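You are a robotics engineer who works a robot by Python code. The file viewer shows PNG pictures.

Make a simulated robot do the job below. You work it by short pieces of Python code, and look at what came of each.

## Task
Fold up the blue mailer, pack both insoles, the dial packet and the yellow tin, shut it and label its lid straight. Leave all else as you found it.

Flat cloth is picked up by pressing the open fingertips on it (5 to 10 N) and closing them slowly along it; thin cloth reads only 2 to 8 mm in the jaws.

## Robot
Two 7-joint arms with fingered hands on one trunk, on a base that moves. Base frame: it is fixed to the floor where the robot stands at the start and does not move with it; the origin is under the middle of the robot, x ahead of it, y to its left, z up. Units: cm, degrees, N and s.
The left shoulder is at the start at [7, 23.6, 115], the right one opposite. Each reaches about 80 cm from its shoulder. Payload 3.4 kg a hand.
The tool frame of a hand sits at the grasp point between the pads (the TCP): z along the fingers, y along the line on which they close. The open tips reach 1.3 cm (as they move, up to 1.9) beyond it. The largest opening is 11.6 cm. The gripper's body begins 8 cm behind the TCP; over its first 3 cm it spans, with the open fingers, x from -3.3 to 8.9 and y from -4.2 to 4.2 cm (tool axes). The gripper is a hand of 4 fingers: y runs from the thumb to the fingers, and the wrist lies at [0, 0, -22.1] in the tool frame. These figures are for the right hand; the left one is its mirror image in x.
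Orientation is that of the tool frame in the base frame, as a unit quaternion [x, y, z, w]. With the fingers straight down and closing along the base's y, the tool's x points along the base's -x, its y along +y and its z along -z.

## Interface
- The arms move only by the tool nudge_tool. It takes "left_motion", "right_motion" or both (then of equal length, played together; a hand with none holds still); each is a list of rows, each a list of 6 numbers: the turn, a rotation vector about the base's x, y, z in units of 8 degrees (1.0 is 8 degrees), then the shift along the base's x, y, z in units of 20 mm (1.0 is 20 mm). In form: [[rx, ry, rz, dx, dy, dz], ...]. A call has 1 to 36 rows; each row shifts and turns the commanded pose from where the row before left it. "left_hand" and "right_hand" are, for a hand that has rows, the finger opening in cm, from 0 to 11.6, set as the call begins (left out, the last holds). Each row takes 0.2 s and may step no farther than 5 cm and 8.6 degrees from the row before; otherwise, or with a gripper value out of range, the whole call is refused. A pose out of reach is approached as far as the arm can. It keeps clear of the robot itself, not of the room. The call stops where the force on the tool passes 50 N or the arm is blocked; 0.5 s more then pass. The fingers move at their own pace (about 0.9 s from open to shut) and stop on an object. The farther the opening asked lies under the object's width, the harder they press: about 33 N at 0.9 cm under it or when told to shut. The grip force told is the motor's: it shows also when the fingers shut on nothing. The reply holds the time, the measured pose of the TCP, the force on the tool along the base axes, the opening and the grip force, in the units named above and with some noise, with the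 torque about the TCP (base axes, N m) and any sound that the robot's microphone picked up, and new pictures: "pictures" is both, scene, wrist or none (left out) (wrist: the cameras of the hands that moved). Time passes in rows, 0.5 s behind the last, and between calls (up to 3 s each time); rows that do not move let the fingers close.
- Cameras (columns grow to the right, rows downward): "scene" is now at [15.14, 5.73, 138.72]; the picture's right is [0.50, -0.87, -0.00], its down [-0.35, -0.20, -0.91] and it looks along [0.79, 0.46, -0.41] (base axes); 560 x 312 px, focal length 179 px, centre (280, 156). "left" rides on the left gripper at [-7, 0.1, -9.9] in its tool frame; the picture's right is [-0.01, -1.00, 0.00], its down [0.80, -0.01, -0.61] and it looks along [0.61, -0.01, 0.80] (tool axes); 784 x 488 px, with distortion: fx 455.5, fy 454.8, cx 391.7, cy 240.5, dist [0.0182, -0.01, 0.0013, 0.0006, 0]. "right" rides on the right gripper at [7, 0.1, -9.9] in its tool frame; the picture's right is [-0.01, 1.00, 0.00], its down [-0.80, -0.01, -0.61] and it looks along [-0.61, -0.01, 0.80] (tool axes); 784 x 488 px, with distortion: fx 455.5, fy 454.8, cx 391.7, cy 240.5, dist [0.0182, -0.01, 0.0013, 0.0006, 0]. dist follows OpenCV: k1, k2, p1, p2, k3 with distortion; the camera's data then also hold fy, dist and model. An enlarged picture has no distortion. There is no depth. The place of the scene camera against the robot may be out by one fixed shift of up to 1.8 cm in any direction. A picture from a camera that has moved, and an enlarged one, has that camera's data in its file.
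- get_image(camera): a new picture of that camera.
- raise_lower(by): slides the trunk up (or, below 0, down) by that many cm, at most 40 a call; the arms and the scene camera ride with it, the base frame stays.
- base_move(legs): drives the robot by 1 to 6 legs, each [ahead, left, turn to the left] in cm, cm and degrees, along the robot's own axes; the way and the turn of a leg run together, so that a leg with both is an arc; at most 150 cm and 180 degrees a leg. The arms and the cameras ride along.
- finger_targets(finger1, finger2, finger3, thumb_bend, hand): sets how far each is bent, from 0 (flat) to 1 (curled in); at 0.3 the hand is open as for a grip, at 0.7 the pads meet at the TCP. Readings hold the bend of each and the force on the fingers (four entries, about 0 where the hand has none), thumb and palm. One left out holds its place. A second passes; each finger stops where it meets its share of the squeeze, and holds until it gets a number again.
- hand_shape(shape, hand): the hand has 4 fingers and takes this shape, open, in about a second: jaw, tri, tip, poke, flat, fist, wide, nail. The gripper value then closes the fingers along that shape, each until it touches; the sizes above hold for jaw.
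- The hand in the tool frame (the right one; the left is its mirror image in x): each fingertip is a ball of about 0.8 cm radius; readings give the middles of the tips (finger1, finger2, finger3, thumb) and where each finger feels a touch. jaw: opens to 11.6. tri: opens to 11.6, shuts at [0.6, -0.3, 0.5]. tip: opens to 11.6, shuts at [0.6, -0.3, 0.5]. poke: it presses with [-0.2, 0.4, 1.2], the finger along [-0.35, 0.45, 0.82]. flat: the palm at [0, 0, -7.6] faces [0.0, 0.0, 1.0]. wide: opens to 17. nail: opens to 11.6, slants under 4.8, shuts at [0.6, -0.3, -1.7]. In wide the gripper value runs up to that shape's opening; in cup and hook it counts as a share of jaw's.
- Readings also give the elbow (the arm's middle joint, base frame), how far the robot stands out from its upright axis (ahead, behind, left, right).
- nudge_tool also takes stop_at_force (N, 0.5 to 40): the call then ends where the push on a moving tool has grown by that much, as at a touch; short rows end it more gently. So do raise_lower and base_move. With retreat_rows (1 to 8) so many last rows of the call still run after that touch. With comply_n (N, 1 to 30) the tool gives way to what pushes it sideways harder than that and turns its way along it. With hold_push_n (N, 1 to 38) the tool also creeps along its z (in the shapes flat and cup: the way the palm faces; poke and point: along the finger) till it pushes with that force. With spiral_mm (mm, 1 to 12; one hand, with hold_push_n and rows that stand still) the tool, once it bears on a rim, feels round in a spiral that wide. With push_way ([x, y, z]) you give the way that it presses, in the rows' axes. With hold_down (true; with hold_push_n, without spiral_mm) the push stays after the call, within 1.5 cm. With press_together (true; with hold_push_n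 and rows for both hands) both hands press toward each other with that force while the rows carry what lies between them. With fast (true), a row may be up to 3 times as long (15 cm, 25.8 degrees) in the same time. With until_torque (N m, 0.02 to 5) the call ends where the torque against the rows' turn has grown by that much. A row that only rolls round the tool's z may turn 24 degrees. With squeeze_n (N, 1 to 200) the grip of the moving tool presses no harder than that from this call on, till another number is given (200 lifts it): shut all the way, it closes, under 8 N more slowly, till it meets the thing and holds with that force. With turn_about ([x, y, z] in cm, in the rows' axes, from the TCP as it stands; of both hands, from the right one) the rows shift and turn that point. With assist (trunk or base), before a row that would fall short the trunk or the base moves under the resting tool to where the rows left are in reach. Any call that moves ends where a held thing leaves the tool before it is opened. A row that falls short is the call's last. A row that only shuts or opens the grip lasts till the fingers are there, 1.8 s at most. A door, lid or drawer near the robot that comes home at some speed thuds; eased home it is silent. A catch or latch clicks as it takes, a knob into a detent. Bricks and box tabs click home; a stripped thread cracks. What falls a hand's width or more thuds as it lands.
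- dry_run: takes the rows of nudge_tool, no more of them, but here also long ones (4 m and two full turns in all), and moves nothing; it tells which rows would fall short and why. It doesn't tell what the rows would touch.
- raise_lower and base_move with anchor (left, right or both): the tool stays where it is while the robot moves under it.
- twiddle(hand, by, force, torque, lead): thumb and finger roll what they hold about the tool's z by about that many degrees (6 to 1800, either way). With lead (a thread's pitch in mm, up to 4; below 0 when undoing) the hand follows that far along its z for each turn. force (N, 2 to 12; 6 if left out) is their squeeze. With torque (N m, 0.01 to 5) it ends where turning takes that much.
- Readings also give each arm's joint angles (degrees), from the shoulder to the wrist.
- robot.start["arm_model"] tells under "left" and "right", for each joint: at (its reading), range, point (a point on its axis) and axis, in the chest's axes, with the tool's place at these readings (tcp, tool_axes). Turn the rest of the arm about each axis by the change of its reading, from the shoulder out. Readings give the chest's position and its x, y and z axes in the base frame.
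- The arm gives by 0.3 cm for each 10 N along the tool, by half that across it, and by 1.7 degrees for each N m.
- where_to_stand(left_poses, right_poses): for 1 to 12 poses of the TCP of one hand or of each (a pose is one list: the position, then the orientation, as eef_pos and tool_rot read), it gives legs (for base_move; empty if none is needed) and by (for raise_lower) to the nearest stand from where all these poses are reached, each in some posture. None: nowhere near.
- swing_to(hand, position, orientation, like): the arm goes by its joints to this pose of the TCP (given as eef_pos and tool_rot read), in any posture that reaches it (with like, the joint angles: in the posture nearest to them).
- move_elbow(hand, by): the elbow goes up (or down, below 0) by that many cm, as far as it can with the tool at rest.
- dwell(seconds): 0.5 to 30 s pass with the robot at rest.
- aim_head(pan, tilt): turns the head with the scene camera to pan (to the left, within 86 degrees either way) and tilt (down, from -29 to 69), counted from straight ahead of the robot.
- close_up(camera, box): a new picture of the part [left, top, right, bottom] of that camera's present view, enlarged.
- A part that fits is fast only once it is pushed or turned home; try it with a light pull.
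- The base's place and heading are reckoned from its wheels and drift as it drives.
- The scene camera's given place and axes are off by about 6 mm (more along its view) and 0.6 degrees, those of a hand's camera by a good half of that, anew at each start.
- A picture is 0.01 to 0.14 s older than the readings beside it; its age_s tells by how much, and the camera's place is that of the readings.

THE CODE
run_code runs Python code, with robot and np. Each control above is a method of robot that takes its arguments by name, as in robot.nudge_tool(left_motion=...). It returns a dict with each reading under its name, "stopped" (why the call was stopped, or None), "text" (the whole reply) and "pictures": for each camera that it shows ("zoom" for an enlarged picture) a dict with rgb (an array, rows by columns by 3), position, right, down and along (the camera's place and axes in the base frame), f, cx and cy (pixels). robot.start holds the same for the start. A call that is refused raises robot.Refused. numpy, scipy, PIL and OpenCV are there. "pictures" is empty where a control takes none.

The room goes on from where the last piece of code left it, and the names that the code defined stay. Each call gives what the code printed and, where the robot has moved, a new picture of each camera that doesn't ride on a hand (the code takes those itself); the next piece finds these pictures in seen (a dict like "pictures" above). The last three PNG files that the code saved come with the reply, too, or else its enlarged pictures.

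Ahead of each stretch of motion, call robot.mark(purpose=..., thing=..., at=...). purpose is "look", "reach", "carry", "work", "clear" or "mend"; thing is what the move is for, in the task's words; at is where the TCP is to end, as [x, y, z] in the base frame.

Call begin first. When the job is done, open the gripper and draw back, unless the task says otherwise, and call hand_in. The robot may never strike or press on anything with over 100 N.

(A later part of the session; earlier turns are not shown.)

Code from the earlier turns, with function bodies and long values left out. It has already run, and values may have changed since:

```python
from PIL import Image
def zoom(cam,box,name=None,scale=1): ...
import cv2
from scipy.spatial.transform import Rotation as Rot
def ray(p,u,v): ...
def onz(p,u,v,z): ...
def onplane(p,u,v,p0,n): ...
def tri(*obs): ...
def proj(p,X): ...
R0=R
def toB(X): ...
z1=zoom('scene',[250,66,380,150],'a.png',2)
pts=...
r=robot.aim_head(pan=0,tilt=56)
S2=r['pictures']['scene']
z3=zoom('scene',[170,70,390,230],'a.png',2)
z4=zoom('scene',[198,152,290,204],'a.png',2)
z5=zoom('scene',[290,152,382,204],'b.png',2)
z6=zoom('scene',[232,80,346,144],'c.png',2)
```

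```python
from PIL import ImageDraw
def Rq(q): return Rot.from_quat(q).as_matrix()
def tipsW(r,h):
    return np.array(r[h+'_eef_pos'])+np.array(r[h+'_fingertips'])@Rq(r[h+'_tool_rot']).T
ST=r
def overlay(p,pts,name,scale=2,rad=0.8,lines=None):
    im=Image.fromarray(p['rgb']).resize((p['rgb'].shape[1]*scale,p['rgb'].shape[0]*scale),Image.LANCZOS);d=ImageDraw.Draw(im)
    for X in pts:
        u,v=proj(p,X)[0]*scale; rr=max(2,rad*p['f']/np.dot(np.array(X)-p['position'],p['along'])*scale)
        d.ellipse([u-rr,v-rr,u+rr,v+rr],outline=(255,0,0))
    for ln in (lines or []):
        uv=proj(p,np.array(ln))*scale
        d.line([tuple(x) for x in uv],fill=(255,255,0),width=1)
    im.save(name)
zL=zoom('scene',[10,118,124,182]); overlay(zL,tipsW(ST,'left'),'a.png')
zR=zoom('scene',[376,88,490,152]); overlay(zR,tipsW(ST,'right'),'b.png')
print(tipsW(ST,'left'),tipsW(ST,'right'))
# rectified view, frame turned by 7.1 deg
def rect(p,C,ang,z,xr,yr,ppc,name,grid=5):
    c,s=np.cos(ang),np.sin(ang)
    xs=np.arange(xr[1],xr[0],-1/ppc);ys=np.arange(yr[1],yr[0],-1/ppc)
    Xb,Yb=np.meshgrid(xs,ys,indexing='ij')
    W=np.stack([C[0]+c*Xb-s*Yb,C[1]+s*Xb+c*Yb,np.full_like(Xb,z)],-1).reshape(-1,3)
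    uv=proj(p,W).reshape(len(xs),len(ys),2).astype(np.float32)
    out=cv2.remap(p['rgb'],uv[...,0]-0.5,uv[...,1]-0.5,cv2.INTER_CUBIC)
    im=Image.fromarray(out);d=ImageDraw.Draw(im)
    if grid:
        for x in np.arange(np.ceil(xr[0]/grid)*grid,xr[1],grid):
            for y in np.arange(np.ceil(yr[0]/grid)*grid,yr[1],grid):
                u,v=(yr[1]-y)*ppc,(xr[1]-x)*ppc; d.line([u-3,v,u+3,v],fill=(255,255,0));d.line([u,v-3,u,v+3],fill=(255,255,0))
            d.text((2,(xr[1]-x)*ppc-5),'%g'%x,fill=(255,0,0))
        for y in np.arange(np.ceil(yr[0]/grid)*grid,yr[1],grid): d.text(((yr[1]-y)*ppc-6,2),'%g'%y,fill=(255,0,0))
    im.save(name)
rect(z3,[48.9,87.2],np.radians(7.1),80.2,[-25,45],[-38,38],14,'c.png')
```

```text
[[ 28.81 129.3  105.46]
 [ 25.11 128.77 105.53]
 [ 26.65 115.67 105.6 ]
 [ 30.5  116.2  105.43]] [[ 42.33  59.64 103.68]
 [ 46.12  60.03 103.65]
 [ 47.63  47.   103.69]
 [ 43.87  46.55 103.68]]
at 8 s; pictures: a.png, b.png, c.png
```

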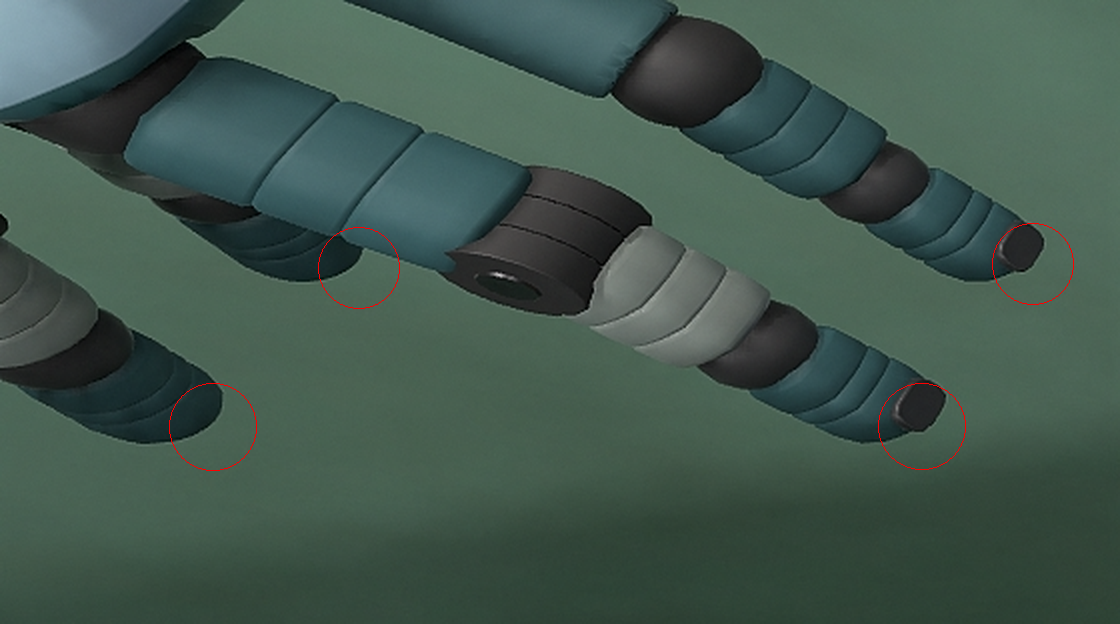

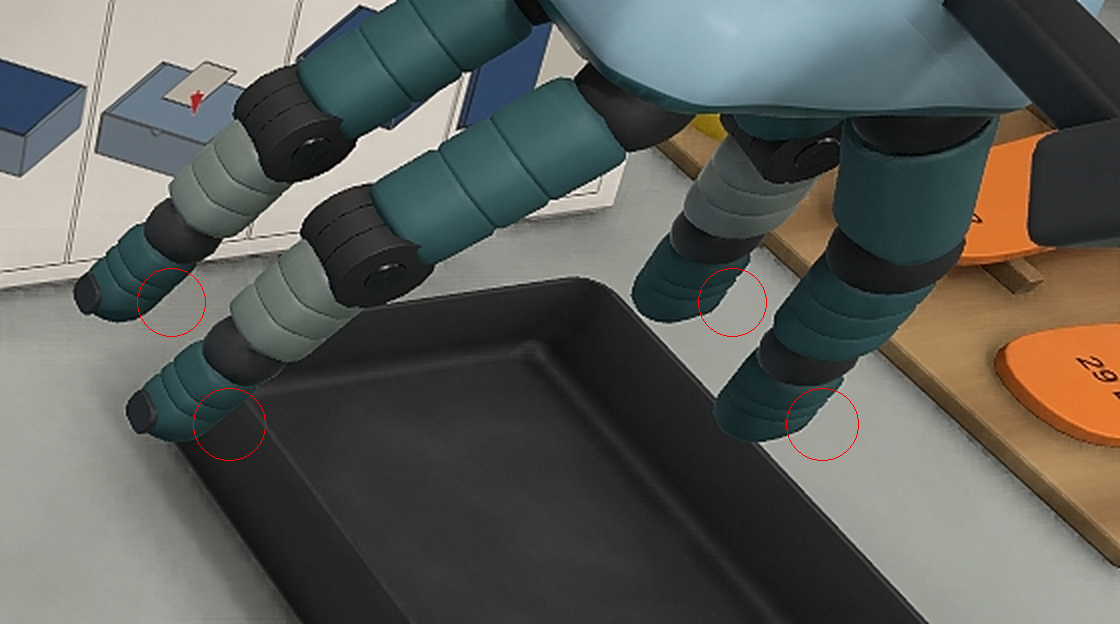

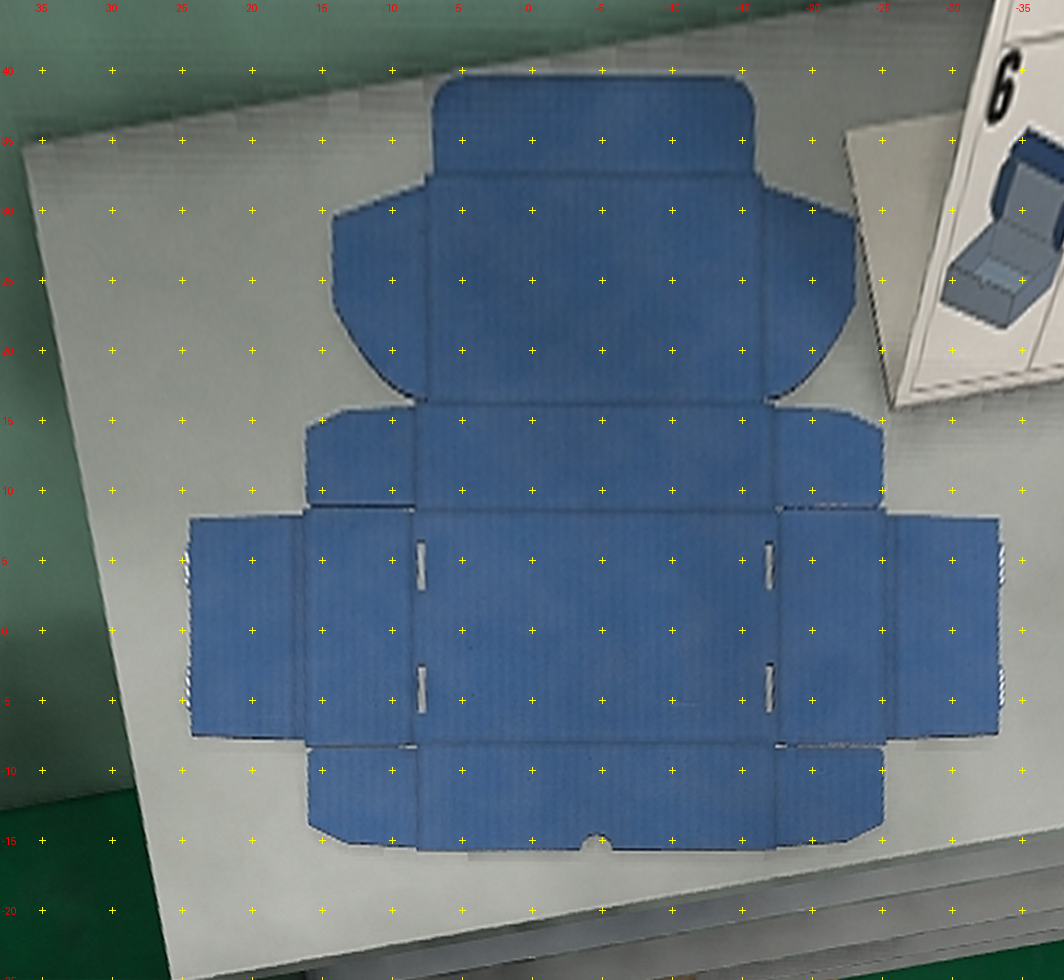

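```python
from scipy.optimize import least_squares
tl,tr=tipsW(ST,'left'),tipsW(ST,'right')
CAL=[(zL,tl[0],(315/2,243/2)),(zL,tl[1],(170/2,402/2)),(zL,tl[2],(880/2,402/2)),(zL,tl[3],(990/2,243/2)),
     (zR,tr[0],(172/2,406/2)),(zR,tr[1],(118/2,287/2)),(zR,tr[2],(672/2,288/2)),(zR,tr[3],(758/2,406/2))]
def corr(p,par):
    q=dict(p); A=np.stack([p['right'],p['down'],p['along']],1)
    q['position']=np.array(p['position'])+A@par[:3]
    A2=A@Rot.from_rotvec(np.radians(par[3:6])).as_matrix()
    q['right'],q['down'],q['along']=A2.T
    return q
def fitcal(CAL):
    def res(par):
        o=[(proj(corr(p,par),X)[0]-uv)/p['f']*np.dot(X-p['position'],p['along'])/0.12 for p,X,uv in CAL]
        return np.concatenate(o+[par[:3]/1.1,par[3:]/0.4])
    s=least_squares(res,np.zeros(6)); return s.x,s.fun
PAR,fun=fitcal(CAL); print(PAR,fun)
AM=robot.start['arm_model']
def fk(h,q):
    m=AM[h];Rm=np.eye(3);t=np.zeros(3);pts=[];axs=[]
    for i in range(7):
        a=np.array(m['axis'][i]);a=a/np.linalg.norm(a);p=np.array(m['point'][i])
        pts.append(Rm@p+t);axs.append(Rm@a)
        Ri=Rot.from_rotvec(a*np.radians(q[i]-m['at'][i])).as_matrix()
        t=Rm@(p-Ri@p)+t;Rm=Rm@Ri
    return Rm@np.array(m['tcp'])+t,Rm@np.array(m['tool_axes']).T,np.array(pts),np.array(axs)
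for h in ('left','right'):
    P,Rr,pts,_=fk(h,ST[h+'_joint angles']);C=np.array(ST['chest axes']).T
    print(h,C@P+ST['chest position'],ST[h+'_eef_pos'],np.linalg.norm(pts[3]-pts[1]),np.linalg.norm(pts[5]-pts[3]))
    print(fk(h,[0]*7)[2],fk(h,[0]*7)[0],fk(h,[0]*7)[1])
```

```text
[ 0.87  0.42 -0.3  -0.06  0.21 -0.01] [ 0.24  0.33 -0.1   0.01 -0.26 -0.1   0.11 -0.25  0.16  0.02 -0.06 -0.08 -0.01 -0.12 -0.    0.22  0.79  0.38 -0.27 -0.14  0.53 -0.02]
left [ 27.68 122.5  106.16] [27.76, 122.49, 106.02] 27.50061258885792 30.484012668764603
[[  6.8   16.89   0.02]
 [  6.8   23.58   0.03]
 [  6.81  23.58  -8.18]
 [  9.72  23.58 -27.32]
 [  6.86  23.59 -37.03]
 [  6.9   23.59 -57.67]
 [  6.91  23.59 -63.17]] [  6.93  23.59 -79.82] [[-0.  1.  0.]
 [ 1.  0.  0.]
 [ 0.  0. -1.]]
right [ 44.78  53.2  104.27] [45.02, 53.31, 104.19] 27.499300361529436 30.484284721278296
[[  6.8  -16.94   0.02]
 [  6.8  -23.63   0.02]
 [  6.82 -23.63  -8.18]
 [  9.72 -23.62 -27.32]
 [  6.87 -23.62 -37.04]
 [  6.91 -23.62 -57.68]
 [  6.91 -23.62 -63.18]] [  6.94 -23.62 -79.82] [[-0.  1.  0.]
 [ 1.  0.  0.]
 [ 0.  0. -1.]]
at 8 s; pictures: none, as the robot has not moved
```

```python
def cs(p): return corr(p,PAR)
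ZT=80.0
def pz(z,u,v,h=0.2): return onz(cs(z),u/2,v/2,ZT+h)
slots=[pz(z4,689,156),pz(z5,454,152)]
fl,fr=pz(z4,657,277),pz(z5,497,271); bl,br=pz(z6,229,550),pz(z6,900,547)
C0=(fl+fr+bl+br)/4; d=(fl-fr)+(bl-br); ANG=np.arctan2(d[1],d[0])-np.pi/2
print(C0,np.degrees(ANG))
class Fr:
    def __init__(s,o,ang): s.o=np.array(o,float); s.ang=ang; s.R=Rot.from_euler('z',ang).as_matrix()
    def w(s,p): return s.o+np.array(p,float)@s.R.T
    def b(s,p): return (np.array(p,float)-s.o)@s.R
    def wR(s,R): return s.R@R
B=Fr([C0[0],C0[1],ZT],ANG)
for n,(z,u,v) in {'FL':(z4,657,277),'FR':(z5,497,271),'BL':(z6,229,550),'BR':(z6,900,547),'front top L':(z4,644,541),'front top R':(z5,537,535),'earFL tip':(z4,352,476),'earFL tip2':(z4,379,302),'earFL root':(z4,665,290),'outer L':(z4,375,284),'strip L':(z4,355,268),'inner L':(z4,88,260),'tab L':(z4,91,203),'slot a':(z4,676,208),'slot b':(z4,702,104),'inner R':(z5,1057,249),'lid root L':(z6,272,407),'lid root R':(z6,846,405),'lid end L':(z6,289,156),'lid end R':(z6,803,155),'flap end':(z6,540,62),'dust1':(z6,141,200),'dust2':(z6,128,293),'dust3':(z6,160,345),'dust4':(z6,200,383),'dustR2':(z6,975,292),'card corner':(z6,1071,413),'card foot':(z6,918,113),'edge1':(z5,560,606),'edge2':(z5,1110,513),'benchFL':(z3,190,622),'benchBL':(z3,246,92),'tray':(z3,1005,243)}.items():
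    print(n,B.b(pz(z,u,v)))
print('robot',B.b([-0.13,80.75,0]))
def unit(v): v=np.array(v,float); return v/np.linalg.norm(v)
def ori(z,y):
    z=unit(z);y=np.array(y,float);y=unit(y-z*np.dot(y,z));return np.stack([np.cross(y,z),y,z],1)
def rx(a): return Rot.from_euler('x',a,degrees=True).as_matrix()
def ry(a): return Rot.from_euler('y',a,degrees=True).as_matrix()
def rz(a): return Rot.from_euler('z',a,degrees=True).as_matrix()
DOWN=ori([0,0,-1],[0,1,0])
def cur(h): return np.array(ST[h+'_eef_pos'],float),Rq(ST[h+'_tool_rot'])
def rows_of(start,poses):
    P,Rm=start;out=[]
    for p,Rn in poses:
        out.append(list(np.degrees(Rot.from_matrix(Rn@Rm.T).as_rotvec())/8)+list((np.array(p)-P)/2));P,Rm=np.array(p),Rn
    return [[float(x) for x in r_] for r_ in out]
def W(p,Rm): return B.w(p),B.wR(Rm)
def dry(**kw):
    a={h+'_motion':rows_of(cur(h),ps) for h,ps in kw.items()}
    return robot.dry_run(**a)
HOLD=ry(-35)@DOWN
r=dry(right=[W([-3,-8,14],HOLD),W([0,0,2.2],HOLD),W([-5.5,1,2.2],HOLD)]); print(r['text']); print(r.keys())
```

```text
[49.32 81.61 80.2 ] 7.1984025688555775
FL [-8.3  13.03  0.2 ]
FR [ -8.3  -13.05   0.2 ]
BL [ 8.3  13.19  0.2 ]
BR [  8.3  -13.17   0.2 ]
front top L [-15.89  12.78   0.2 ]
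front top R [-15.93 -12.81   0.2 ]
earFL tip [-14.07  20.52   0.2 ]
earFL tip2 [-9.02 20.57  0.2 ]
earFL root [-8.7  12.78  0.2 ]
outer L [-8.46 20.77  0.2 ]
strip L [-7.96 21.39  0.2 ]
inner L [-7.66 28.81  0.2 ]
tab L [-5.85 29.14  0.2 ]
slot a [-6.12 12.67  0.2 ]
slot b [-2.67 12.17  0.2 ]
inner R [ -7.72 -28.79   0.2 ]
lid root L [16.03 11.93  0.2 ]
lid root R [ 16.01 -12.03   0.2 ]
lid end L [32.24 12.02  0.2 ]
lid end R [ 32.21 -12.08   0.2 ]
flap end [39.35  0.05  0.2 ]
dust1 [29.15 18.65  0.2 ]
dust2 [22.96 18.62  0.2 ]
dust3 [19.72 16.93  0.2 ]
dust4 [17.44 15.04  0.2 ]
dustR2 [ 22.84 -18.59   0.2 ]
card corner [ 15.5  -21.36   0.2 ]
card foot [ 35.31 -17.96   0.2 ]
edge1 [-17.8  -13.06   0.2 ]
edge2 [-15.44 -27.75   0.2 ]
benchFL [-25.15  30.3    0.2 ]
benchBL [34.1  40.57  0.2 ]
tray [ 10.06 -40.88   0.2 ]
robot [-49.17   5.35 -80.  ]
right hand would fall short: row 2, 3 (row 2: joint 1, 2 at its end (1 is at the shoulder); short by 9.9 cm and 0.0 degrees; another posture of the arm reaches the last pose; with assist the robot looks for a place from which the rows are in reach)
right fingertips at the last pose, as now bent (base frame): [[41.5, 88.3, 80.7], [44.6, 88.7, 82.9], [46.2, 75.6, 82.9], [43.1, 75.2, 80.7]]
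dict_keys(['stopped', 'text', 'right hand would fall short', 'right fingertips at the last pose, as now bent (base frame)', 'pictures'])
at 8 s; pictures: scene
```

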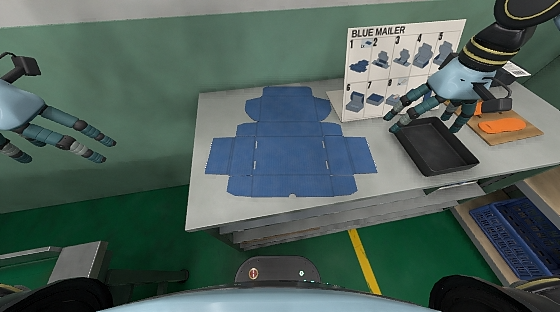

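```python
def chest(dz=0,st=None):
    st=st or ST
    return np.array(st['chest position'],float)+[0,0,dz],np.array(st['chest axes'],float).T
def ik(h,P,Rm,q0,dz=0,it=60,elb=None,ch=None):
    cp,C=ch or chest(dz);Pt=C.T@(np.array(P)-cp);Rt=C.T@Rm
    lo,hi=np.array(AM[h]['range']).T;q=np.array(q0,float)
    for k in range(it):
        p,Rr,pts,ax=fk(h,q)
        e=np.concatenate([(Pt-p)/20,Rot.from_matrix(Rt@Rr.T).as_rotvec()])
        if np.linalg.norm(e)<2e-4: break
        J=np.concatenate([np.cross(ax,p-pts).T/20,ax.T])
        dq=J.T@np.linalg.solve(J@J.T+2e-3*np.eye(6),e)
        m=np.abs(dq).max()
        if m>0.4: dq*=0.4/m
        q=np.clip(q+np.degrees(dq),lo,hi)
    p,Rr,pts,ax=fk(h,q)
    err=np.linalg.norm(Pt-p)+20*np.linalg.norm(Rot.from_matrix(Rt@Rr.T).as_rotvec())
    return q,err,pts@C.T+cp
rng=np.random.default_rng(0)
def postures(h,P,Rm,dz=0,n=24,show=3,ch=None):
    lo,hi=np.array(AM[h]['range']).T;out=[]
    for k in range(n):
        q0=np.array([rng.uniform(-20,90),rng.uniform(10,80),rng.uniform(-60,60),rng.uniform(40,120),rng.uniform(-130,130),rng.uniform(-90,90),rng.uniform(-150,150)])
        q,err,pts=ik(h,P,Rm,q0,dz,ch=ch)
        if err<0.3: out.append((np.minimum(q-lo,hi-q).min(),q,pts))
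    out.sort(key=lambda x:-x[0])
    for m,q,pts in out[:show]: print('  ',h,'margin %.0f'%m,np.round(q),'elbow',B.b(pts[3]).round(0),'wrist',B.b(pts[5]).round(0))
    if not out and show: print('  ',h,'none')
    return out
for dz in (0,-8):
    print('dz',dz)
    print('hold');postures('right',*W([0,0,2.2],HOLD),dz);postures('right',*W([-5.5,0,2.2],HOLD),dz)
    for flip in (1,-1):
        SC=rz(25)@ori([0,-.707,-.707],[0,flip,0])
        print('scoop',flip);postures('left',*W([21-5.5,16,0.5],SC),dz)
```

```text
dz 0
hold
   right margin 24 [ 16.   7. -41. 110.  -7. -91. -49.] elbow [-33. -20.   9.] wrist [-13.   0.  20.]
   right margin 24 [ 20.  11. -45. 110.  -3. -91. -44.] elbow [-31. -22.  10.] wrist [-13.   0.  20.]
   right margin 24 [ 21.  12. -46. 110.  -2. -91. -43.] elbow [-31. -22.  10.] wrist [-13.   0.  20.]
   right margin 24 [ 56.  31. -87. 120.  22. -90.  -3.] elbow [-22. -30.  21.] wrist [-18.   0.  20.]
   right margin 24 [ 62.  31. -93. 120.  25. -88.   2.] elbow [-20. -30.  23.] wrist [-18.   0.  20.]
   right margin 23 [ 47.  30. -80. 120.  17. -92.  -9.] elbow [-24. -30.  18.] wrist [-18.   0.  20.]
scoop 1
   left margin 50 [ 66.  29. -83.  52. -62.  45. -64.] elbow [-19.  39.  25.] wrist [ 9. 30. 16.]
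   left margin 50 [ 61.  28. -71.  52. 107. -49. 119.] elbow [-19.  39.  24.] wrist [ 9. 30. 16.]
   left margin 50 [ 58.  27. -63.  52. 100. -52. 120.] elbow [-20.  39.  22.] wrist [ 9. 30. 16.]
scoop -1
   left margin 50 [ 61.  28. -70.  52. -74.  49. 119.] elbow [-19.  39.  23.] wrist [ 9. 30. 16.]
   left margin 50 [ 58.  27. -64.  52. -79.  51. 119.] elbow [-20.  39.  23.] wrist [ 9. 30. 16.]
   left margin 50 [ 63.  29. -76.  52. 111. -47. -62.] elbow [-19.  39.  24.] wrist [ 9. 30. 16.]
dz -8
hold
   right margin 28 [ 79.  30. -91. 116.  43. -86.  -2.] elbow [-18. -30.  22.] wrist [-13.   0.  20.]
   right margin 25 [ 70.  30. -83. 116.  38. -90.  -8.] elbow [-19. -30.  19.] wrist [-13.   0.  20.]
   right margin 18 [ 55.  27. -69. 116.  29. -97. -18.] elbow [-21. -29.  13.] wrist [-13.   0.  20.]
   right margin 10 [  49.   27.  -69.  126.   24. -105.  -15.] elbow [-22. -29.  11.] wrist [-18.   0.  20.]
   right margin 9 [   1.  -14.  -34.  127.  -30. -101.  -73.] elbow [-39. -10.   1.] wrist [-18.   0.  20.]
   right margin 8 [  11.   -1.  -40.  127.  -17. -107.  -59.] elbow [-35. -16.   1.] wrist [-18.   0.  20.]
scoop 1
   left margin 58 [ 75.  35. -84.  63. -65.  48. -52.] elbow [-19.  42.  21.] wrist [ 9. 30. 16.]
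   left margin 57 [ 69.  34. -74.  63. -74.  52. -50.] elbow [-19.  42.  19.] wrist [ 9. 30. 16.]
   left margin 56 [ 65.  33. -67.  63. -80.  55. -49.] elbow [-19.  41.  18.] wrist [ 9. 30. 16.]
scoop -1
   left margin 56 [ 64.  33. -65.  63.  99. -56. -49.] elbow [-20.  41.  18.] wrist [ 9. 30. 16.]
   left margin 51 [ 56.  28. -48.  63.  85. -64. -49.] elbow [-20.  40.  15.] wrist [ 9. 30. 16.]
   left margin 51 [ 56.  28. -47.  63.  85. -64. -49.] elbow [-20.  40.  15.] wrist [ 9. 30. 16.]
at 8 s; pictures: none, as the robot has not moved
```

```python
def jpath(h,q1,q0=None,n=9):
    q0=np.array(ST[h+'_joint angles'] if q0 is None else q0);cp,C=chest()
    for t in np.linspace(0,1,n):
        p,Rr,pts,_=fk(h,q0+(np.array(q1)-q0)*t)
        print('  t%.2f tcp'%t,B.b(C@p+cp).round(0),'wrist',B.b(C@pts[5]+cp).round(0),'elbow',B.b(C@pts[3]+cp).round(0))
PRE=W([-1.5,-4,10],HOLD)
qR,err,pts=ik('right',*PRE,[60,40,-80,115,30,-88,-5]);print(qR,err,B.b(pts[3]))
jpath('right',qR)
SC=rz(22)@ori([0,-.707,-.707],[0,1,0])
PL=W([13.5,30,10],SC)
for q0 in ([61,28,-71,52,107,-49,119],[66,29,-83,52,-62,45,-64]):
    qL,err,pts=ik('left',*PL,q0);print(qL,err,B.b(pts[3]));jpath('left',qL,n=5)
print(dry(left=[PL])['text'])
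```

```text
[ 63.9   38.43 -78.16 123.54  35.82 -90.84 -10.95] 3.5084605842368696e-05 [-21.36 -33.5   25.41]
  t0.00 tcp [ -8. -28.  24.] wrist [ -8. -28.  46.] elbow [-34. -43.  45.]
  t0.12 tcp [ -9. -34.  21.] wrist [-10. -33.  43.] elbow [-38. -45.  42.]
  t0.25 tcp [-10. -36.  17.] wrist [-11. -35.  39.] elbow [-39. -46.  38.]
  t0.38 tcp [ -9. -36.  13.] wrist [-11. -35.  35.] elbow [-39. -46.  33.]
  t0.50 tcp [ -8. -32.   9.] wrist [-10. -32.  31.] elbow [-38. -45.  29.]
  t0.62 tcp [ -6. -26.   7.] wrist [ -9. -26.  29.] elbow [-34. -43.  25.]
  t0.75 tcp [ -4. -19.   6.] wrist [ -9. -19.  28.] elbow [-30. -40.  24.]
  t0.88 tcp [ -2. -11.   8.] wrist [-11. -11.  28.] elbow [-26. -37.  24.]
  t1.00 tcp [-2. -4. 10.] wrist [-14.  -4.  28.] elbow [-21. -34.  25.]
[ 66.21  47.02 -65.45  59.18 114.11 -66.44 111.5 ] 0.00026769204702498225 [-22.7   46.75  27.86]
  t0.00 tcp [-16.  43.  26.] wrist [-16.  43.  48.] elbow [-40.  56.  35.]
  t0.25 tcp [-11.  43.  21.] wrist [-12.  53.  42.] elbow [-40.  56.  30.]
  t0.50 tcp [-3. 40. 16.] wrist [-6. 55. 32.] elbow [-36.  54.  25.]
  t0.75 tcp [ 5. 34. 12.] wrist [ 1. 50. 26.] elbow [-29.  51.  24.]
  t1.00 tcp [13. 30. 10.] wrist [ 8. 45. 26.] elbow [-23.  47.  28.]
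[ 73.08  48.54 -78.55  59.2  -56.62  62.59 -70.81] 0.00028868313767400834 [-22.47  47.15  29.73]
  t0.00 tcp [-16.  43.  26.] wrist [-16.  43.  48.] elbow [-40.  56.  35.]
  t0.25 tcp [ 4. 56. 25.] wrist [-12.  52.  41.] elbow [-40.  55.  30.]
  t0.50 tcp [16. 59. 29.] wrist [-5. 54. 31.] elbow [-35.  54.  26.]
  t0.75 tcp [22. 39. 26.] wrist [ 2. 49. 25.] elbow [-29.  51.  25.]
  t1.00 tcp [13. 30. 10.] wrist [ 8. 45. 26.] elbow [-22.  47.  30.]
left hand would fall short: row 1 (row 1: joint 1, 5 at its end (1 is at the shoulder); short by 4.2 cm and 6.0 degrees; another posture of the arm reaches the last pose; with assist the robot looks for a place from which the rows are in reach)
left fingertips at the last pose, as now bent (base frame): [[58.5, 117.9, 85.0], [55.2, 116.0, 85.0], [59.7, 107.9, 94.4], [63.0, 109.7, 94.4]]
at 8 s; pictures: scene
```

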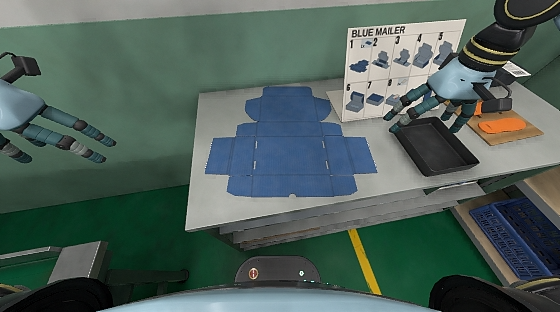

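```python
def upd(r,show=True):
    global ST
    ST=r
    if show: rep()
    return r
def rep(hs=('left','right')):
    print('t',ST['clock'],'stopped:',ST['stopped'],'| chest z',ST['chest position'][2])
    for h in hs:
        P,Rm=cur(h);Rb=B.R.T@Rm
        print(h,'tcp',B.b(P),'z',Rb[:,2],'y',Rb[:,1],'F',np.array(ST[h+'_force'])@B.R,'gap',ST[h+'_finger_gap'],'grip',ST[h+'_grasp_force'],'ff',ST[h+'_finger forces'],'q',np.round(ST[h+'_joint angles']))
    std=('clock','left_','right_','trunk travel','robot x','stands out','chest','head pan')
    for ln in ST['text'].split('\n'):
        if not ln.startswith(std) or 'touch' in ln or 'feel' in ln: print('   >',ln)
def quat(Rm): return [float(x) for x in Rot.from_matrix(Rm).as_quat()]
def fl_(v): return [float(x) for x in v]
def mark(purpose,thing,p): robot.mark(purpose=purpose,thing=thing,at=fl_(np.round(B.w(p),1)))
def pic(cam,name=None,scale=1):
    p=robot.get_image(camera=cam)['pictures'][cam]
    if name:
        im=Image.fromarray(p['rgb']); im.resize((im.width*scale,im.height*scale),Image.LANCZOS).save(name)
    return p
PRE=W([-1.5,-4,11.5],HOLD)
qR,err,pts=ik('right',*PRE,[64,38,-78,123,36,-90,-11])
mark('reach','blue mailer',[-1.5,-4,11.5])
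upd(robot.swing_to(hand='right',position=fl_(PRE[0]),orientation=quat(PRE[1]),like=fl_(qR)))
R1=pic('right','a.png')
z7=zoom('scene',[225,120,365,200]); overlay(cs(z7),tipsW(ST,'right'),'b.png')
```

```text
t 11.5 stopped: None | chest z 115.03
left tcp [-16.19  43.51  26.04] z [-0. -0. -1.] y [ 0.01  1.   -0.  ] F [ 0.06 -0.31  0.8 ] gap 11.59 grip 0.0 ff [0.1, 0.0, 0.1, 0.0, 0.0, 0.0] q [ -34.   86.   62.  124.  103. -115.  123.]
right tcp [-1.48 -4.1  11.49] z [ 0.57  0.   -0.82] y [-0.  1. -0.] F [-0.65 -0.32  0.  ] gap 11.6 grip 0.0 ff [0.0, 0.0, 0.0, 0.0, 0.0, 0.0] q [ 64.  39. -75. 125.  37. -93. -12.]
at 12 s; pictures: scene, a.png, b.png
```

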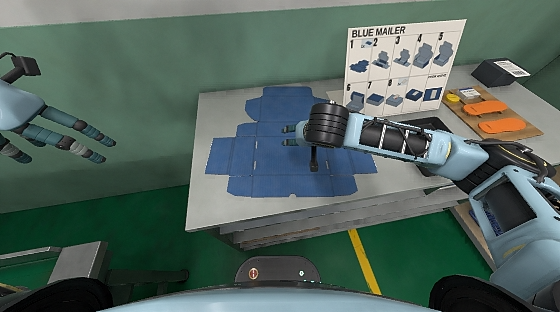

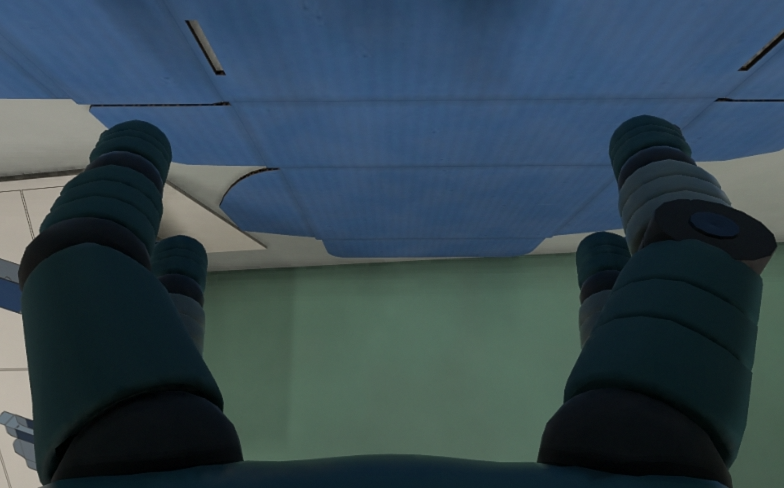

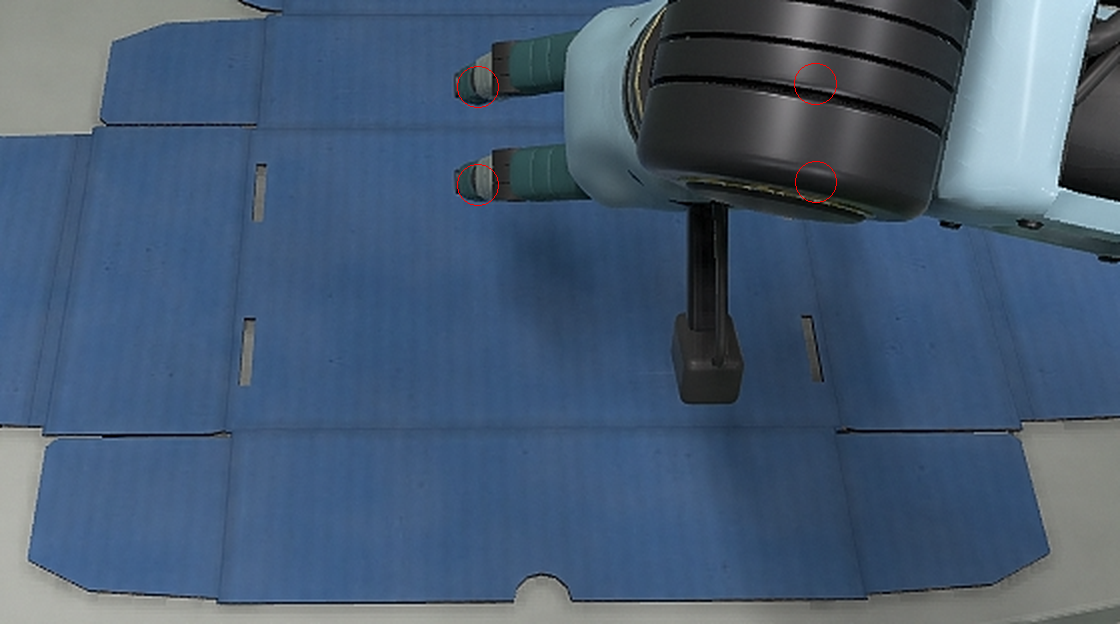

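```python
for n,a,b in [('slotBL far',(741,70),(256/2,164/2)),('notch BL',(716,99),(257/2,126/2))]:
    X,e=tri((R1,*a),(cs(z7),*b));print(n,B.b(X),e)
for n,a in [('slot BR far',(224,74)),('slot BR near',(197,20)),('notchBR',(229,103)),('lidroot R',(277,168))]: print(n,B.b(onz(R1,*a,ZT+0.2)))
from scipy.spatial.transform import Slerp
from scipy.interpolate import PchipInterpolator, CubicSpline
def path(h,wps,v=3.0,w=6.0,n=None,ease=True,start=None,box=True,smooth=True):
    """wps: poses in the box frame; returns world poses, evenly paced (v cm, w deg per row)"""
    st=start or cur(h)
    ps=[st]+[W(*x) if box else x for x in wps]
    P=np.array([p for p,_ in ps]);Rs=Rot.from_matrix(np.array([R_ for _,R_ in ps]))
    seg=np.array([max(np.linalg.norm(P[i+1]-P[i])/v,np.degrees((Rs[i+1]*Rs[i].inv()).magnitude())/w,1e-3) for i in range(len(P)-1)])
    s=np.concatenate([[0],np.cumsum(seg)])
    if n is None: n=int(np.ceil(s[-1]*(1.2 if ease else 1)))
    n=max(n,1);t=np.arange(1,n+1)/n
    if ease: t=t-0.2*np.sin(2*np.pi*t)/(2*np.pi)
    t=np.clip(t*s[-1],0,s[-1])
    PP=PchipInterpolator(s,P)(t) if (smooth and len(P)>2) else np.stack([np.interp(t,s,P[:,k]) for k in range(3)],1)
    RR=Slerp(s,Rs)(t).as_matrix()
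    return list(zip(PP,RR))
def go(left=None,right=None,lh=None,rh=None,v=3.0,w=6.0,n=None,ease=True,test=False,show=True,pad=0,smooth=True,starts=None,**kw):
    hs={h:x for h,x in (('left',left),('right',right)) if x is not None}
    starts=starts or {}
    if n is None: n=max(len(path(h,x,v,w,None,ease,starts.get(h))) for h,x in hs.items())
    a={h+'_motion':rows_of(starts.get(h) or cur(h),path(h,x,v,w,n,ease,starts.get(h),smooth=smooth))+[[0.]*6]*pad for h,x in hs.items()}
    if test:
        print(n,'rows;',robot.dry_run(**a)['text']);return
    if lh is not None:a['left_hand']=lh
    if rh is not None:a['right_hand']=rh
    return upd(robot.nudge_tool(**a,**kw),show)
mark('reach','blue mailer',[1,-4,3])
go(right=[([1,-4,4.6],HOLD)],rh=8,v=2)
go(right=[([1,-4,1.4],HOLD)],v=0.3,ease=False,stop_at_force=4)
print(B.b(tipsW(ST,'right')))
```

```text
slotBL far [ 5.27 12.48  1.42] [0.15, 0.15]
notch BL [ 7.29 12.55  1.68] [0.08, 0.08]
slot BR far [  6.98 -12.65   0.2 ]
slot BR near [  3.35 -12.54   0.2 ]
notchBR [  9.5  -13.27   0.2 ]
lidroot R [ 17.64 -12.53   0.2 ]
t 13.3 stopped: None | chest z 115.03
left tcp [-16.22  43.52  26.05] z [-0. -0. -1.] y [ 0.01  1.   -0.  ] F [-0.17 -0.58  0.  ] gap 11.59 grip 0.0 ff [0.1, 0.1, 0.0, 0.0, 0.1, 0.0] q [ -34.   86.   62.  124.  103. -115.  123.]
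right tcp [ 0.99 -4.    4.65] z [ 0.57  0.   -0.82] y [-0.  1.  0.] F [ 0.12 -0.62  1.7 ] gap 8.02 grip 0.0 ff [1.5, 0.1, 0.0, 0.0, 1.0, 0.0] q [ 58.  37. -80. 115.  30. -83. -13.]
   > right_touch: [[2.25, 5.2, 1.27], -, -, [2.27, -5.15, 1.31]]
   > right joints allow a turn about the tool's z of: [240.0, -200.0]
t 14.3 stopped: stopped in row 3 (right hand): the force on the tool changed by as much as was asked; the commanded pose now lies on the row's line, as far along as the tool got | chest z 115.01
left tcp [-16.18  43.52  26.04] z [-0. -0. -1.] y [ 0.01  1.   -0.  ] F [ 0.01  0.1  -0.8 ] gap 11.59 grip 0.0 ff [0.1, 0.1, 0.1, 0.0, 0.0, 0.0] q [ -34.   86.   62.  124.  104. -115.  123.]
right tcp [ 0.91 -3.93  4.6 ] z [ 0.57 -0.   -0.82] y [0.01 1.   0.  ] F [ 0.79 -0.1   0.4 ] gap 7.91 grip 0.0 ff [0.0, 0.1, 0.1, 0.1, 0.1, 0.0] q [ 58.  37. -80. 115.  30. -83. -13.]
   > right joints allow a turn about the tool's z of: [240.0, -200.0]
   > stopped in row 3 (right hand): the force on the tool changed by as much as was asked; the commanded pose now lies on the row's line, as far along as the tool got
[[-0.42  1.    3.25]
 [ 2.72  0.75  5.32]
 [ 2.77 -8.67  5.31]
 [-0.39 -8.8   3.26]]
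at 14 s; pictures: scene
```

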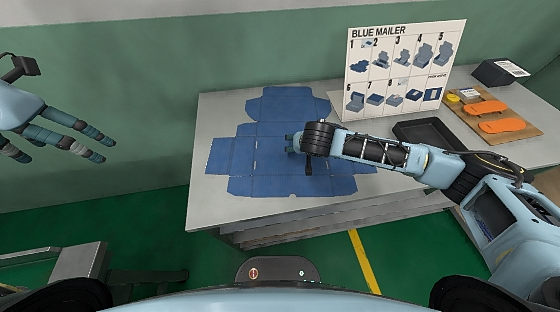

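```python
ZT=82.2
R2=pic('right','a.png')
z8=zoom('scene',[225,120,365,200])
fl,fr=pz(z4,657,277),pz(z5,497,271); bl,br=pz(z6,229,550),pz(z6,900,547)
C0=(fl+fr+bl+br)/4; d=(fl-fr)+(bl-br); ANG=np.arctan2(d[1],d[0])-np.pi/2
B=Fr([C0[0],C0[1],ZT],ANG); print(C0,np.degrees(ANG))
for n,(z,u,v) in {'FL':(z4,657,277),'FR':(z5,497,271),'BL':(z6,229,550),'BR':(z6,900,547),'front top L':(z4,644,541),'front top R':(z5,537,535),'earFL tip':(z4,352,476),'earFL tip2':(z4,379,302),'earFL root':(z4,665,290),'outer L':(z4,375,284),'strip L':(z4,355,268),'inner L':(z4,88,260),'tab L':(z4,91,203),'slot a':(z4,676,208),'slot b':(z4,702,104),'inner R':(z5,1057,249),'lid root L':(z6,272,407),'lid root R':(z6,846,405),'lid end L':(z6,289,156),'lid end R':(z6,803,155),'flap end':(z6,540,62),'dust1':(z6,141,200),'dust2':(z6,128,293),'dust3':(z6,160,345),'dust4':(z6,200,383),'dustR2':(z6,975,292),'card corner':(z6,1071,413),'card foot':(z6,918,113),'edge1':(z5,560,606),'edge2':(z5,1110,513),'benchFL':(z3,190,622),'benchBL':(z3,246,92),'tray':(z3,1005,243)}.items():
    print(n,B.b(pz(z,u,v)))
for n,a in [('slot BR far',(224,74)),('slot BR near',(197,20)),('notchBR',(229,103)),('lidroot R',(277,168)),('slot BL far',(741,70)),('notch BL',(716,99))]: print('Rcam',n,B.b(onz(R1,*a,ZT+0.2)))
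print('robot',B.b([-0.13,80.75,0])); rep()
overlay(cs(z8),tipsW(ST,'right'),'b.png')
```

```text
[47.81 81.59 82.4 ] 7.1984025688555775
FL [-7.96 12.49  0.2 ]
FR [ -7.95 -12.51   0.2 ]
BL [ 7.96 12.64  0.2 ]
BR [  7.95 -12.62   0.2 ]
front top L [-15.23  12.24   0.2 ]
front top R [-15.26 -12.28   0.2 ]
earFL tip [-13.48  19.67   0.2 ]
earFL tip2 [-8.64 19.72  0.2 ]
earFL root [-8.34 12.25  0.2 ]
outer L [-8.11 19.9   0.2 ]
strip L [-7.63 20.5   0.2 ]
inner L [-7.34 27.61  0.2 ]
tab L [-5.61 27.92  0.2 ]
slot a [-5.87 12.14  0.2 ]
slot b [-2.56 11.66  0.2 ]
inner R [ -7.4  -27.59   0.2 ]
lid root L [15.36 11.43  0.2 ]
lid root R [ 15.35 -11.53   0.2 ]
lid end L [30.9  11.52  0.2 ]
lid end R [ 30.87 -11.58   0.2 ]
flap end [37.71  0.05  0.2 ]
dust1 [27.93 17.87  0.2 ]
dust2 [22.   17.84  0.2 ]
dust3 [18.9  16.22  0.2 ]
dust4 [16.71 14.41  0.2 ]
dustR2 [ 21.89 -17.81   0.2 ]
card corner [ 14.86 -20.47   0.2 ]
card foot [ 33.84 -17.21   0.2 ]
edge1 [-17.06 -12.52   0.2 ]
edge2 [-14.8 -26.6   0.2]
benchFL [-24.11  29.04   0.2 ]
benchBL [32.68 38.88  0.2 ]
tray [  9.64 -39.18   0.2 ]
Rcam slot BR far [  5.66 -11.6    0.2 ]
Rcam slot BR near [  2.54 -11.5    0.2 ]
Rcam notchBR [  7.82 -12.12   0.2 ]
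Rcam lidroot R [ 14.8  -11.49   0.2 ]
Rcam slot BL far [ 5.73 11.2   0.2 ]
Rcam notch BL [ 7.87 11.54  0.2 ]
robot [-47.67   5.17 -82.2 ]
t 14.3 stopped: stopped in row 3 (right hand): the force on the tool changed by as much as was asked; the commanded pose now lies on the row's line, as far along as the tool got | chest z 115.01
left tcp [-14.67  43.35  23.84] z [-0. -0. -1.] y [ 0.01  1.   -0.  ] F [ 0.01  0.1  -0.8 ] gap 11.59 grip 0.0 ff [0.1, 0.1, 0.1, 0.0, 0.0, 0.0] q [ -34.   86.   62.  124.  104. -115.  123.]
right tcp [ 2.42 -4.11  2.4 ] z [ 0.57 -0.   -0.82] y [0.01 1.   0.  ] F [ 0.79 -0.1   0.4 ] gap 7.91 grip 0.0 ff [0.0, 0.1, 0.1, 0.1, 0.1, 0.0] q [ 58.  37. -80. 115.  30. -83. -13.]
   > right joints allow a turn about the tool's z of: [240.0, -200.0]
   > stopped in row 3 (right hand): the force on the tool changed by as much as was asked; the commanded pose now lies on the row's line, as far along as the tool got
at 14 s; pictures: a.png, b.png
```

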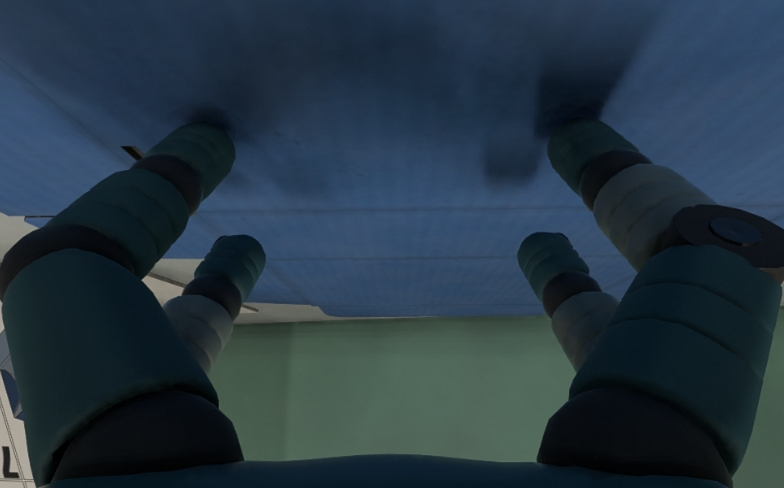

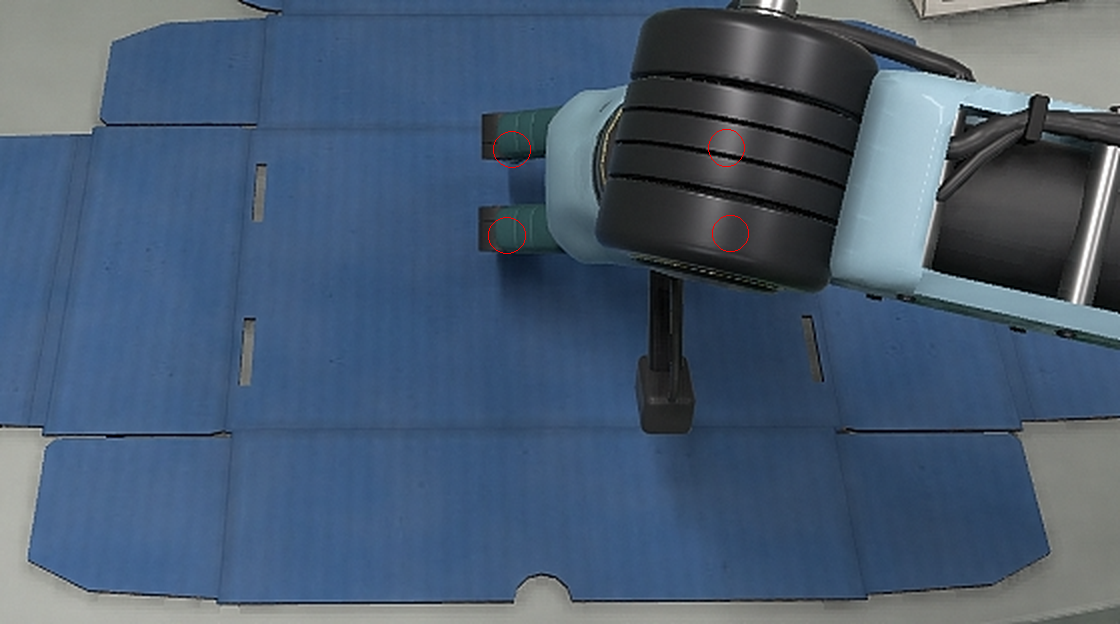

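```python
p=B.b(cur('right')[0])
tgt=p+[-6,6.5,0]
mark('work','blue mailer',tgt)
n=10
ps=path('right',[(tgt,B.R.T@cur('right')[1])],n=n)
rows=[[0.]*6]*4+rows_of(cur('right'),ps)
upd(robot.nudge_tool(right_motion=rows,hold_push_n=7,push_way=[0,0,-1],hold_down=True))
z9=zoom('scene',[150,85,390,235],'a.png',2)
rect(cs(z9),B.o,B.ang,ZT+0.2,[-30,40],[-32,42],14,'b.png')
```

```text
t 17.6 stopped: None | chest z 115.03
left tcp [-14.69  43.35  23.85] z [-0. -0. -1.] y [ 0.01  1.   -0.  ] F [0.43 0.25 0.1 ] gap 11.59 grip 0.1 ff [0.1, 0.0, 0.1, 0.0, 0.0, 0.0] q [ -34.   86.   62.  124.  103. -115.  123.]
right tcp [-3.38  2.21  2.42] z [ 0.57 -0.01 -0.82] y [ 0.01  1.   -0.  ] F [ 2.11 -0.87  6.1 ] gap 8.06 grip 0.0 ff [2.3, 0.0, 0.0, 0.1, 3.9, 0.1] q [ 56.  25. -84. 118.  24. -95.  -4.]
   > right_touch: [[2.3, 5.52, 1.16], -, -, [2.27, -5.36, 1.35]]
   > right joints allow a turn about the tool's z of: [220.0, -220.0]
at 18 s; pictures: scene, a.png, b.png
```

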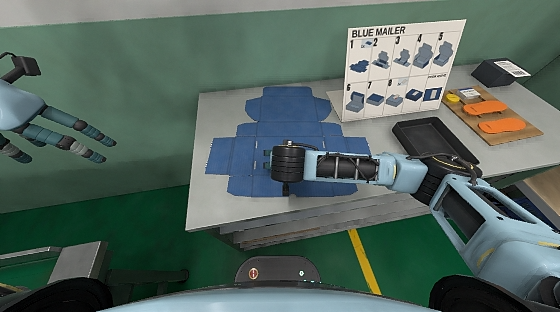

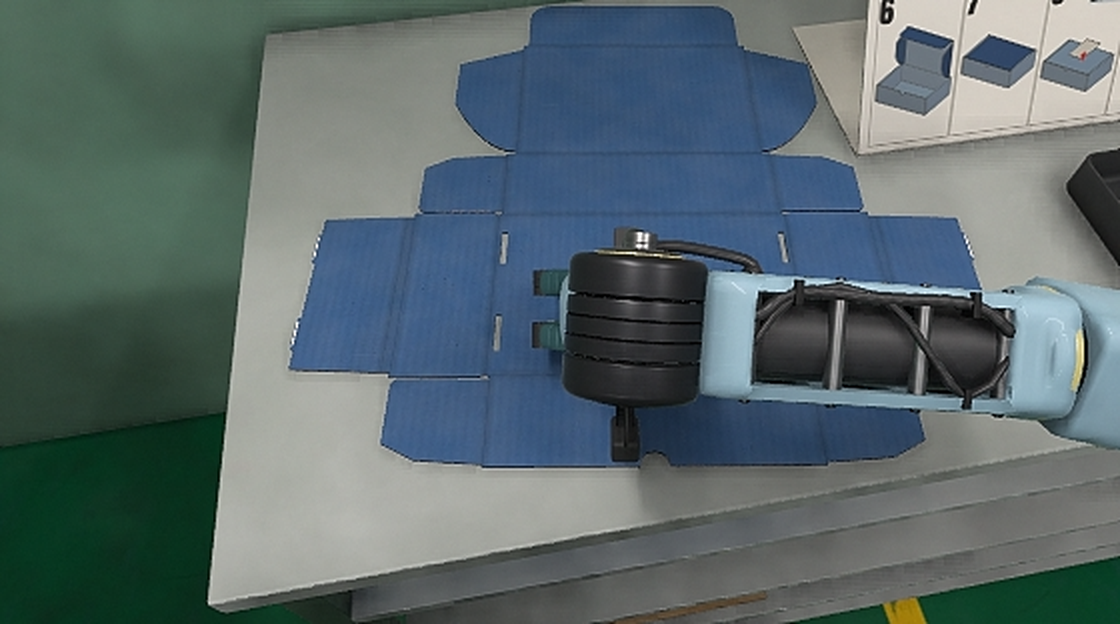

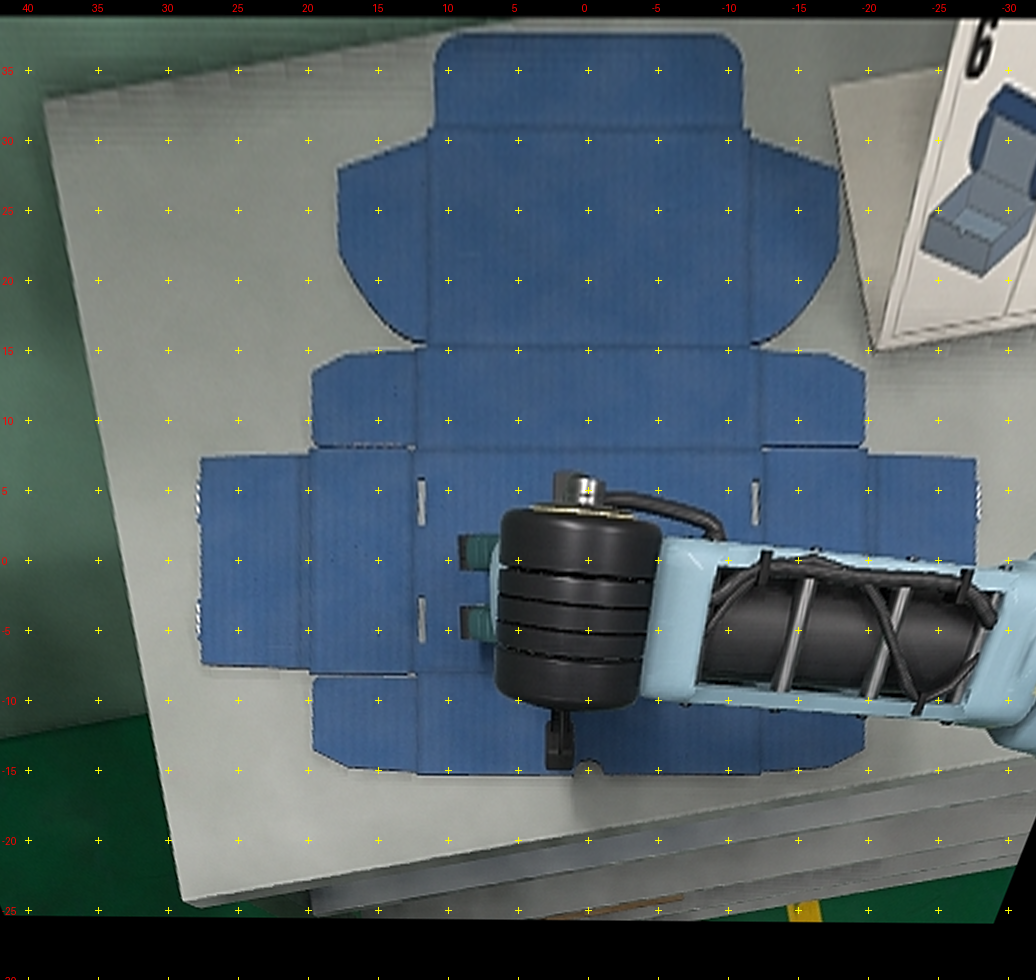

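```python
def camtool(h):
    if h=='right': return dict(position=np.array([7,0.1,-9.9]),right=unit([-0.01,1,0]),down=unit([-0.796,-0.01,-0.605]),along=unit([-0.605,-0.01,0.796]),f=455.5,fy=454.8,cx=391.7,cy=240.5,dist=R0['dist'])
    return dict(position=np.array([-7,0.1,-9.9]),right=unit([-0.01,-1,0]),down=unit([0.796,-0.01,-0.605]),along=unit([0.605,-0.01,0.796]),f=455.5,fy=454.8,cx=391.7,cy=240.5,dist=R0['dist'])
ct=camtool('right')
for n,u,v,x in [('11.6 knuckle',713,225,2.95),('11.6 dip',656,166,1.9),('11.6 tip',648,143,1.9),('11.6 base',640,470,1.9),('th pip',88,262,1.9),('th dip',125,170,1.9),('th tip',133,148,1.9),('8 knuckle',737,229,2.95),('8 dip',606,170,1.9),('8 tip',577,145,1.9),('8 th pip',65,270,1.9),('8 th dip',165,178,1.9)]:
    print(n,onplane(ct,u,v,[x,0,0],[1,0,0]))
zz=zoom('right',[520,90,784,260],'a.png')
zz2=zoom('scene',[60,120,124,170],'b.png',2)
print(ST['right_bend'],ST['right_fingertips'])
```

```text
11.6 knuckle [ 2.95  4.88 -4.24]
11.6 dip [ 1.9   6.13 -0.41]
11.6 tip [1.9  6.49 0.81]
11.6 base [ 1.9   2.76 -7.4 ]
th pip [ 1.9  -5.31 -3.74]
th dip [ 1.9  -6.24 -0.37]
th tip [ 1.9  -6.58  0.81]
8 knuckle [ 2.95  5.18 -4.35]
8 dip [ 1.9   4.92 -0.57]
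8 tip [1.9  4.68 0.74]
8 th pip [ 1.9  -5.59 -3.95]
8 th dip [ 1.9  -5.15 -0.76]
[0.41, 0.43, 0.43, 0.42] [[1.93, 4.94, 0.43], [-1.87, 4.69, 0.42], [-1.95, -4.73, 0.49], [1.93, -4.73, 0.44]]
at 18 s; pictures: a.png, b.png
```

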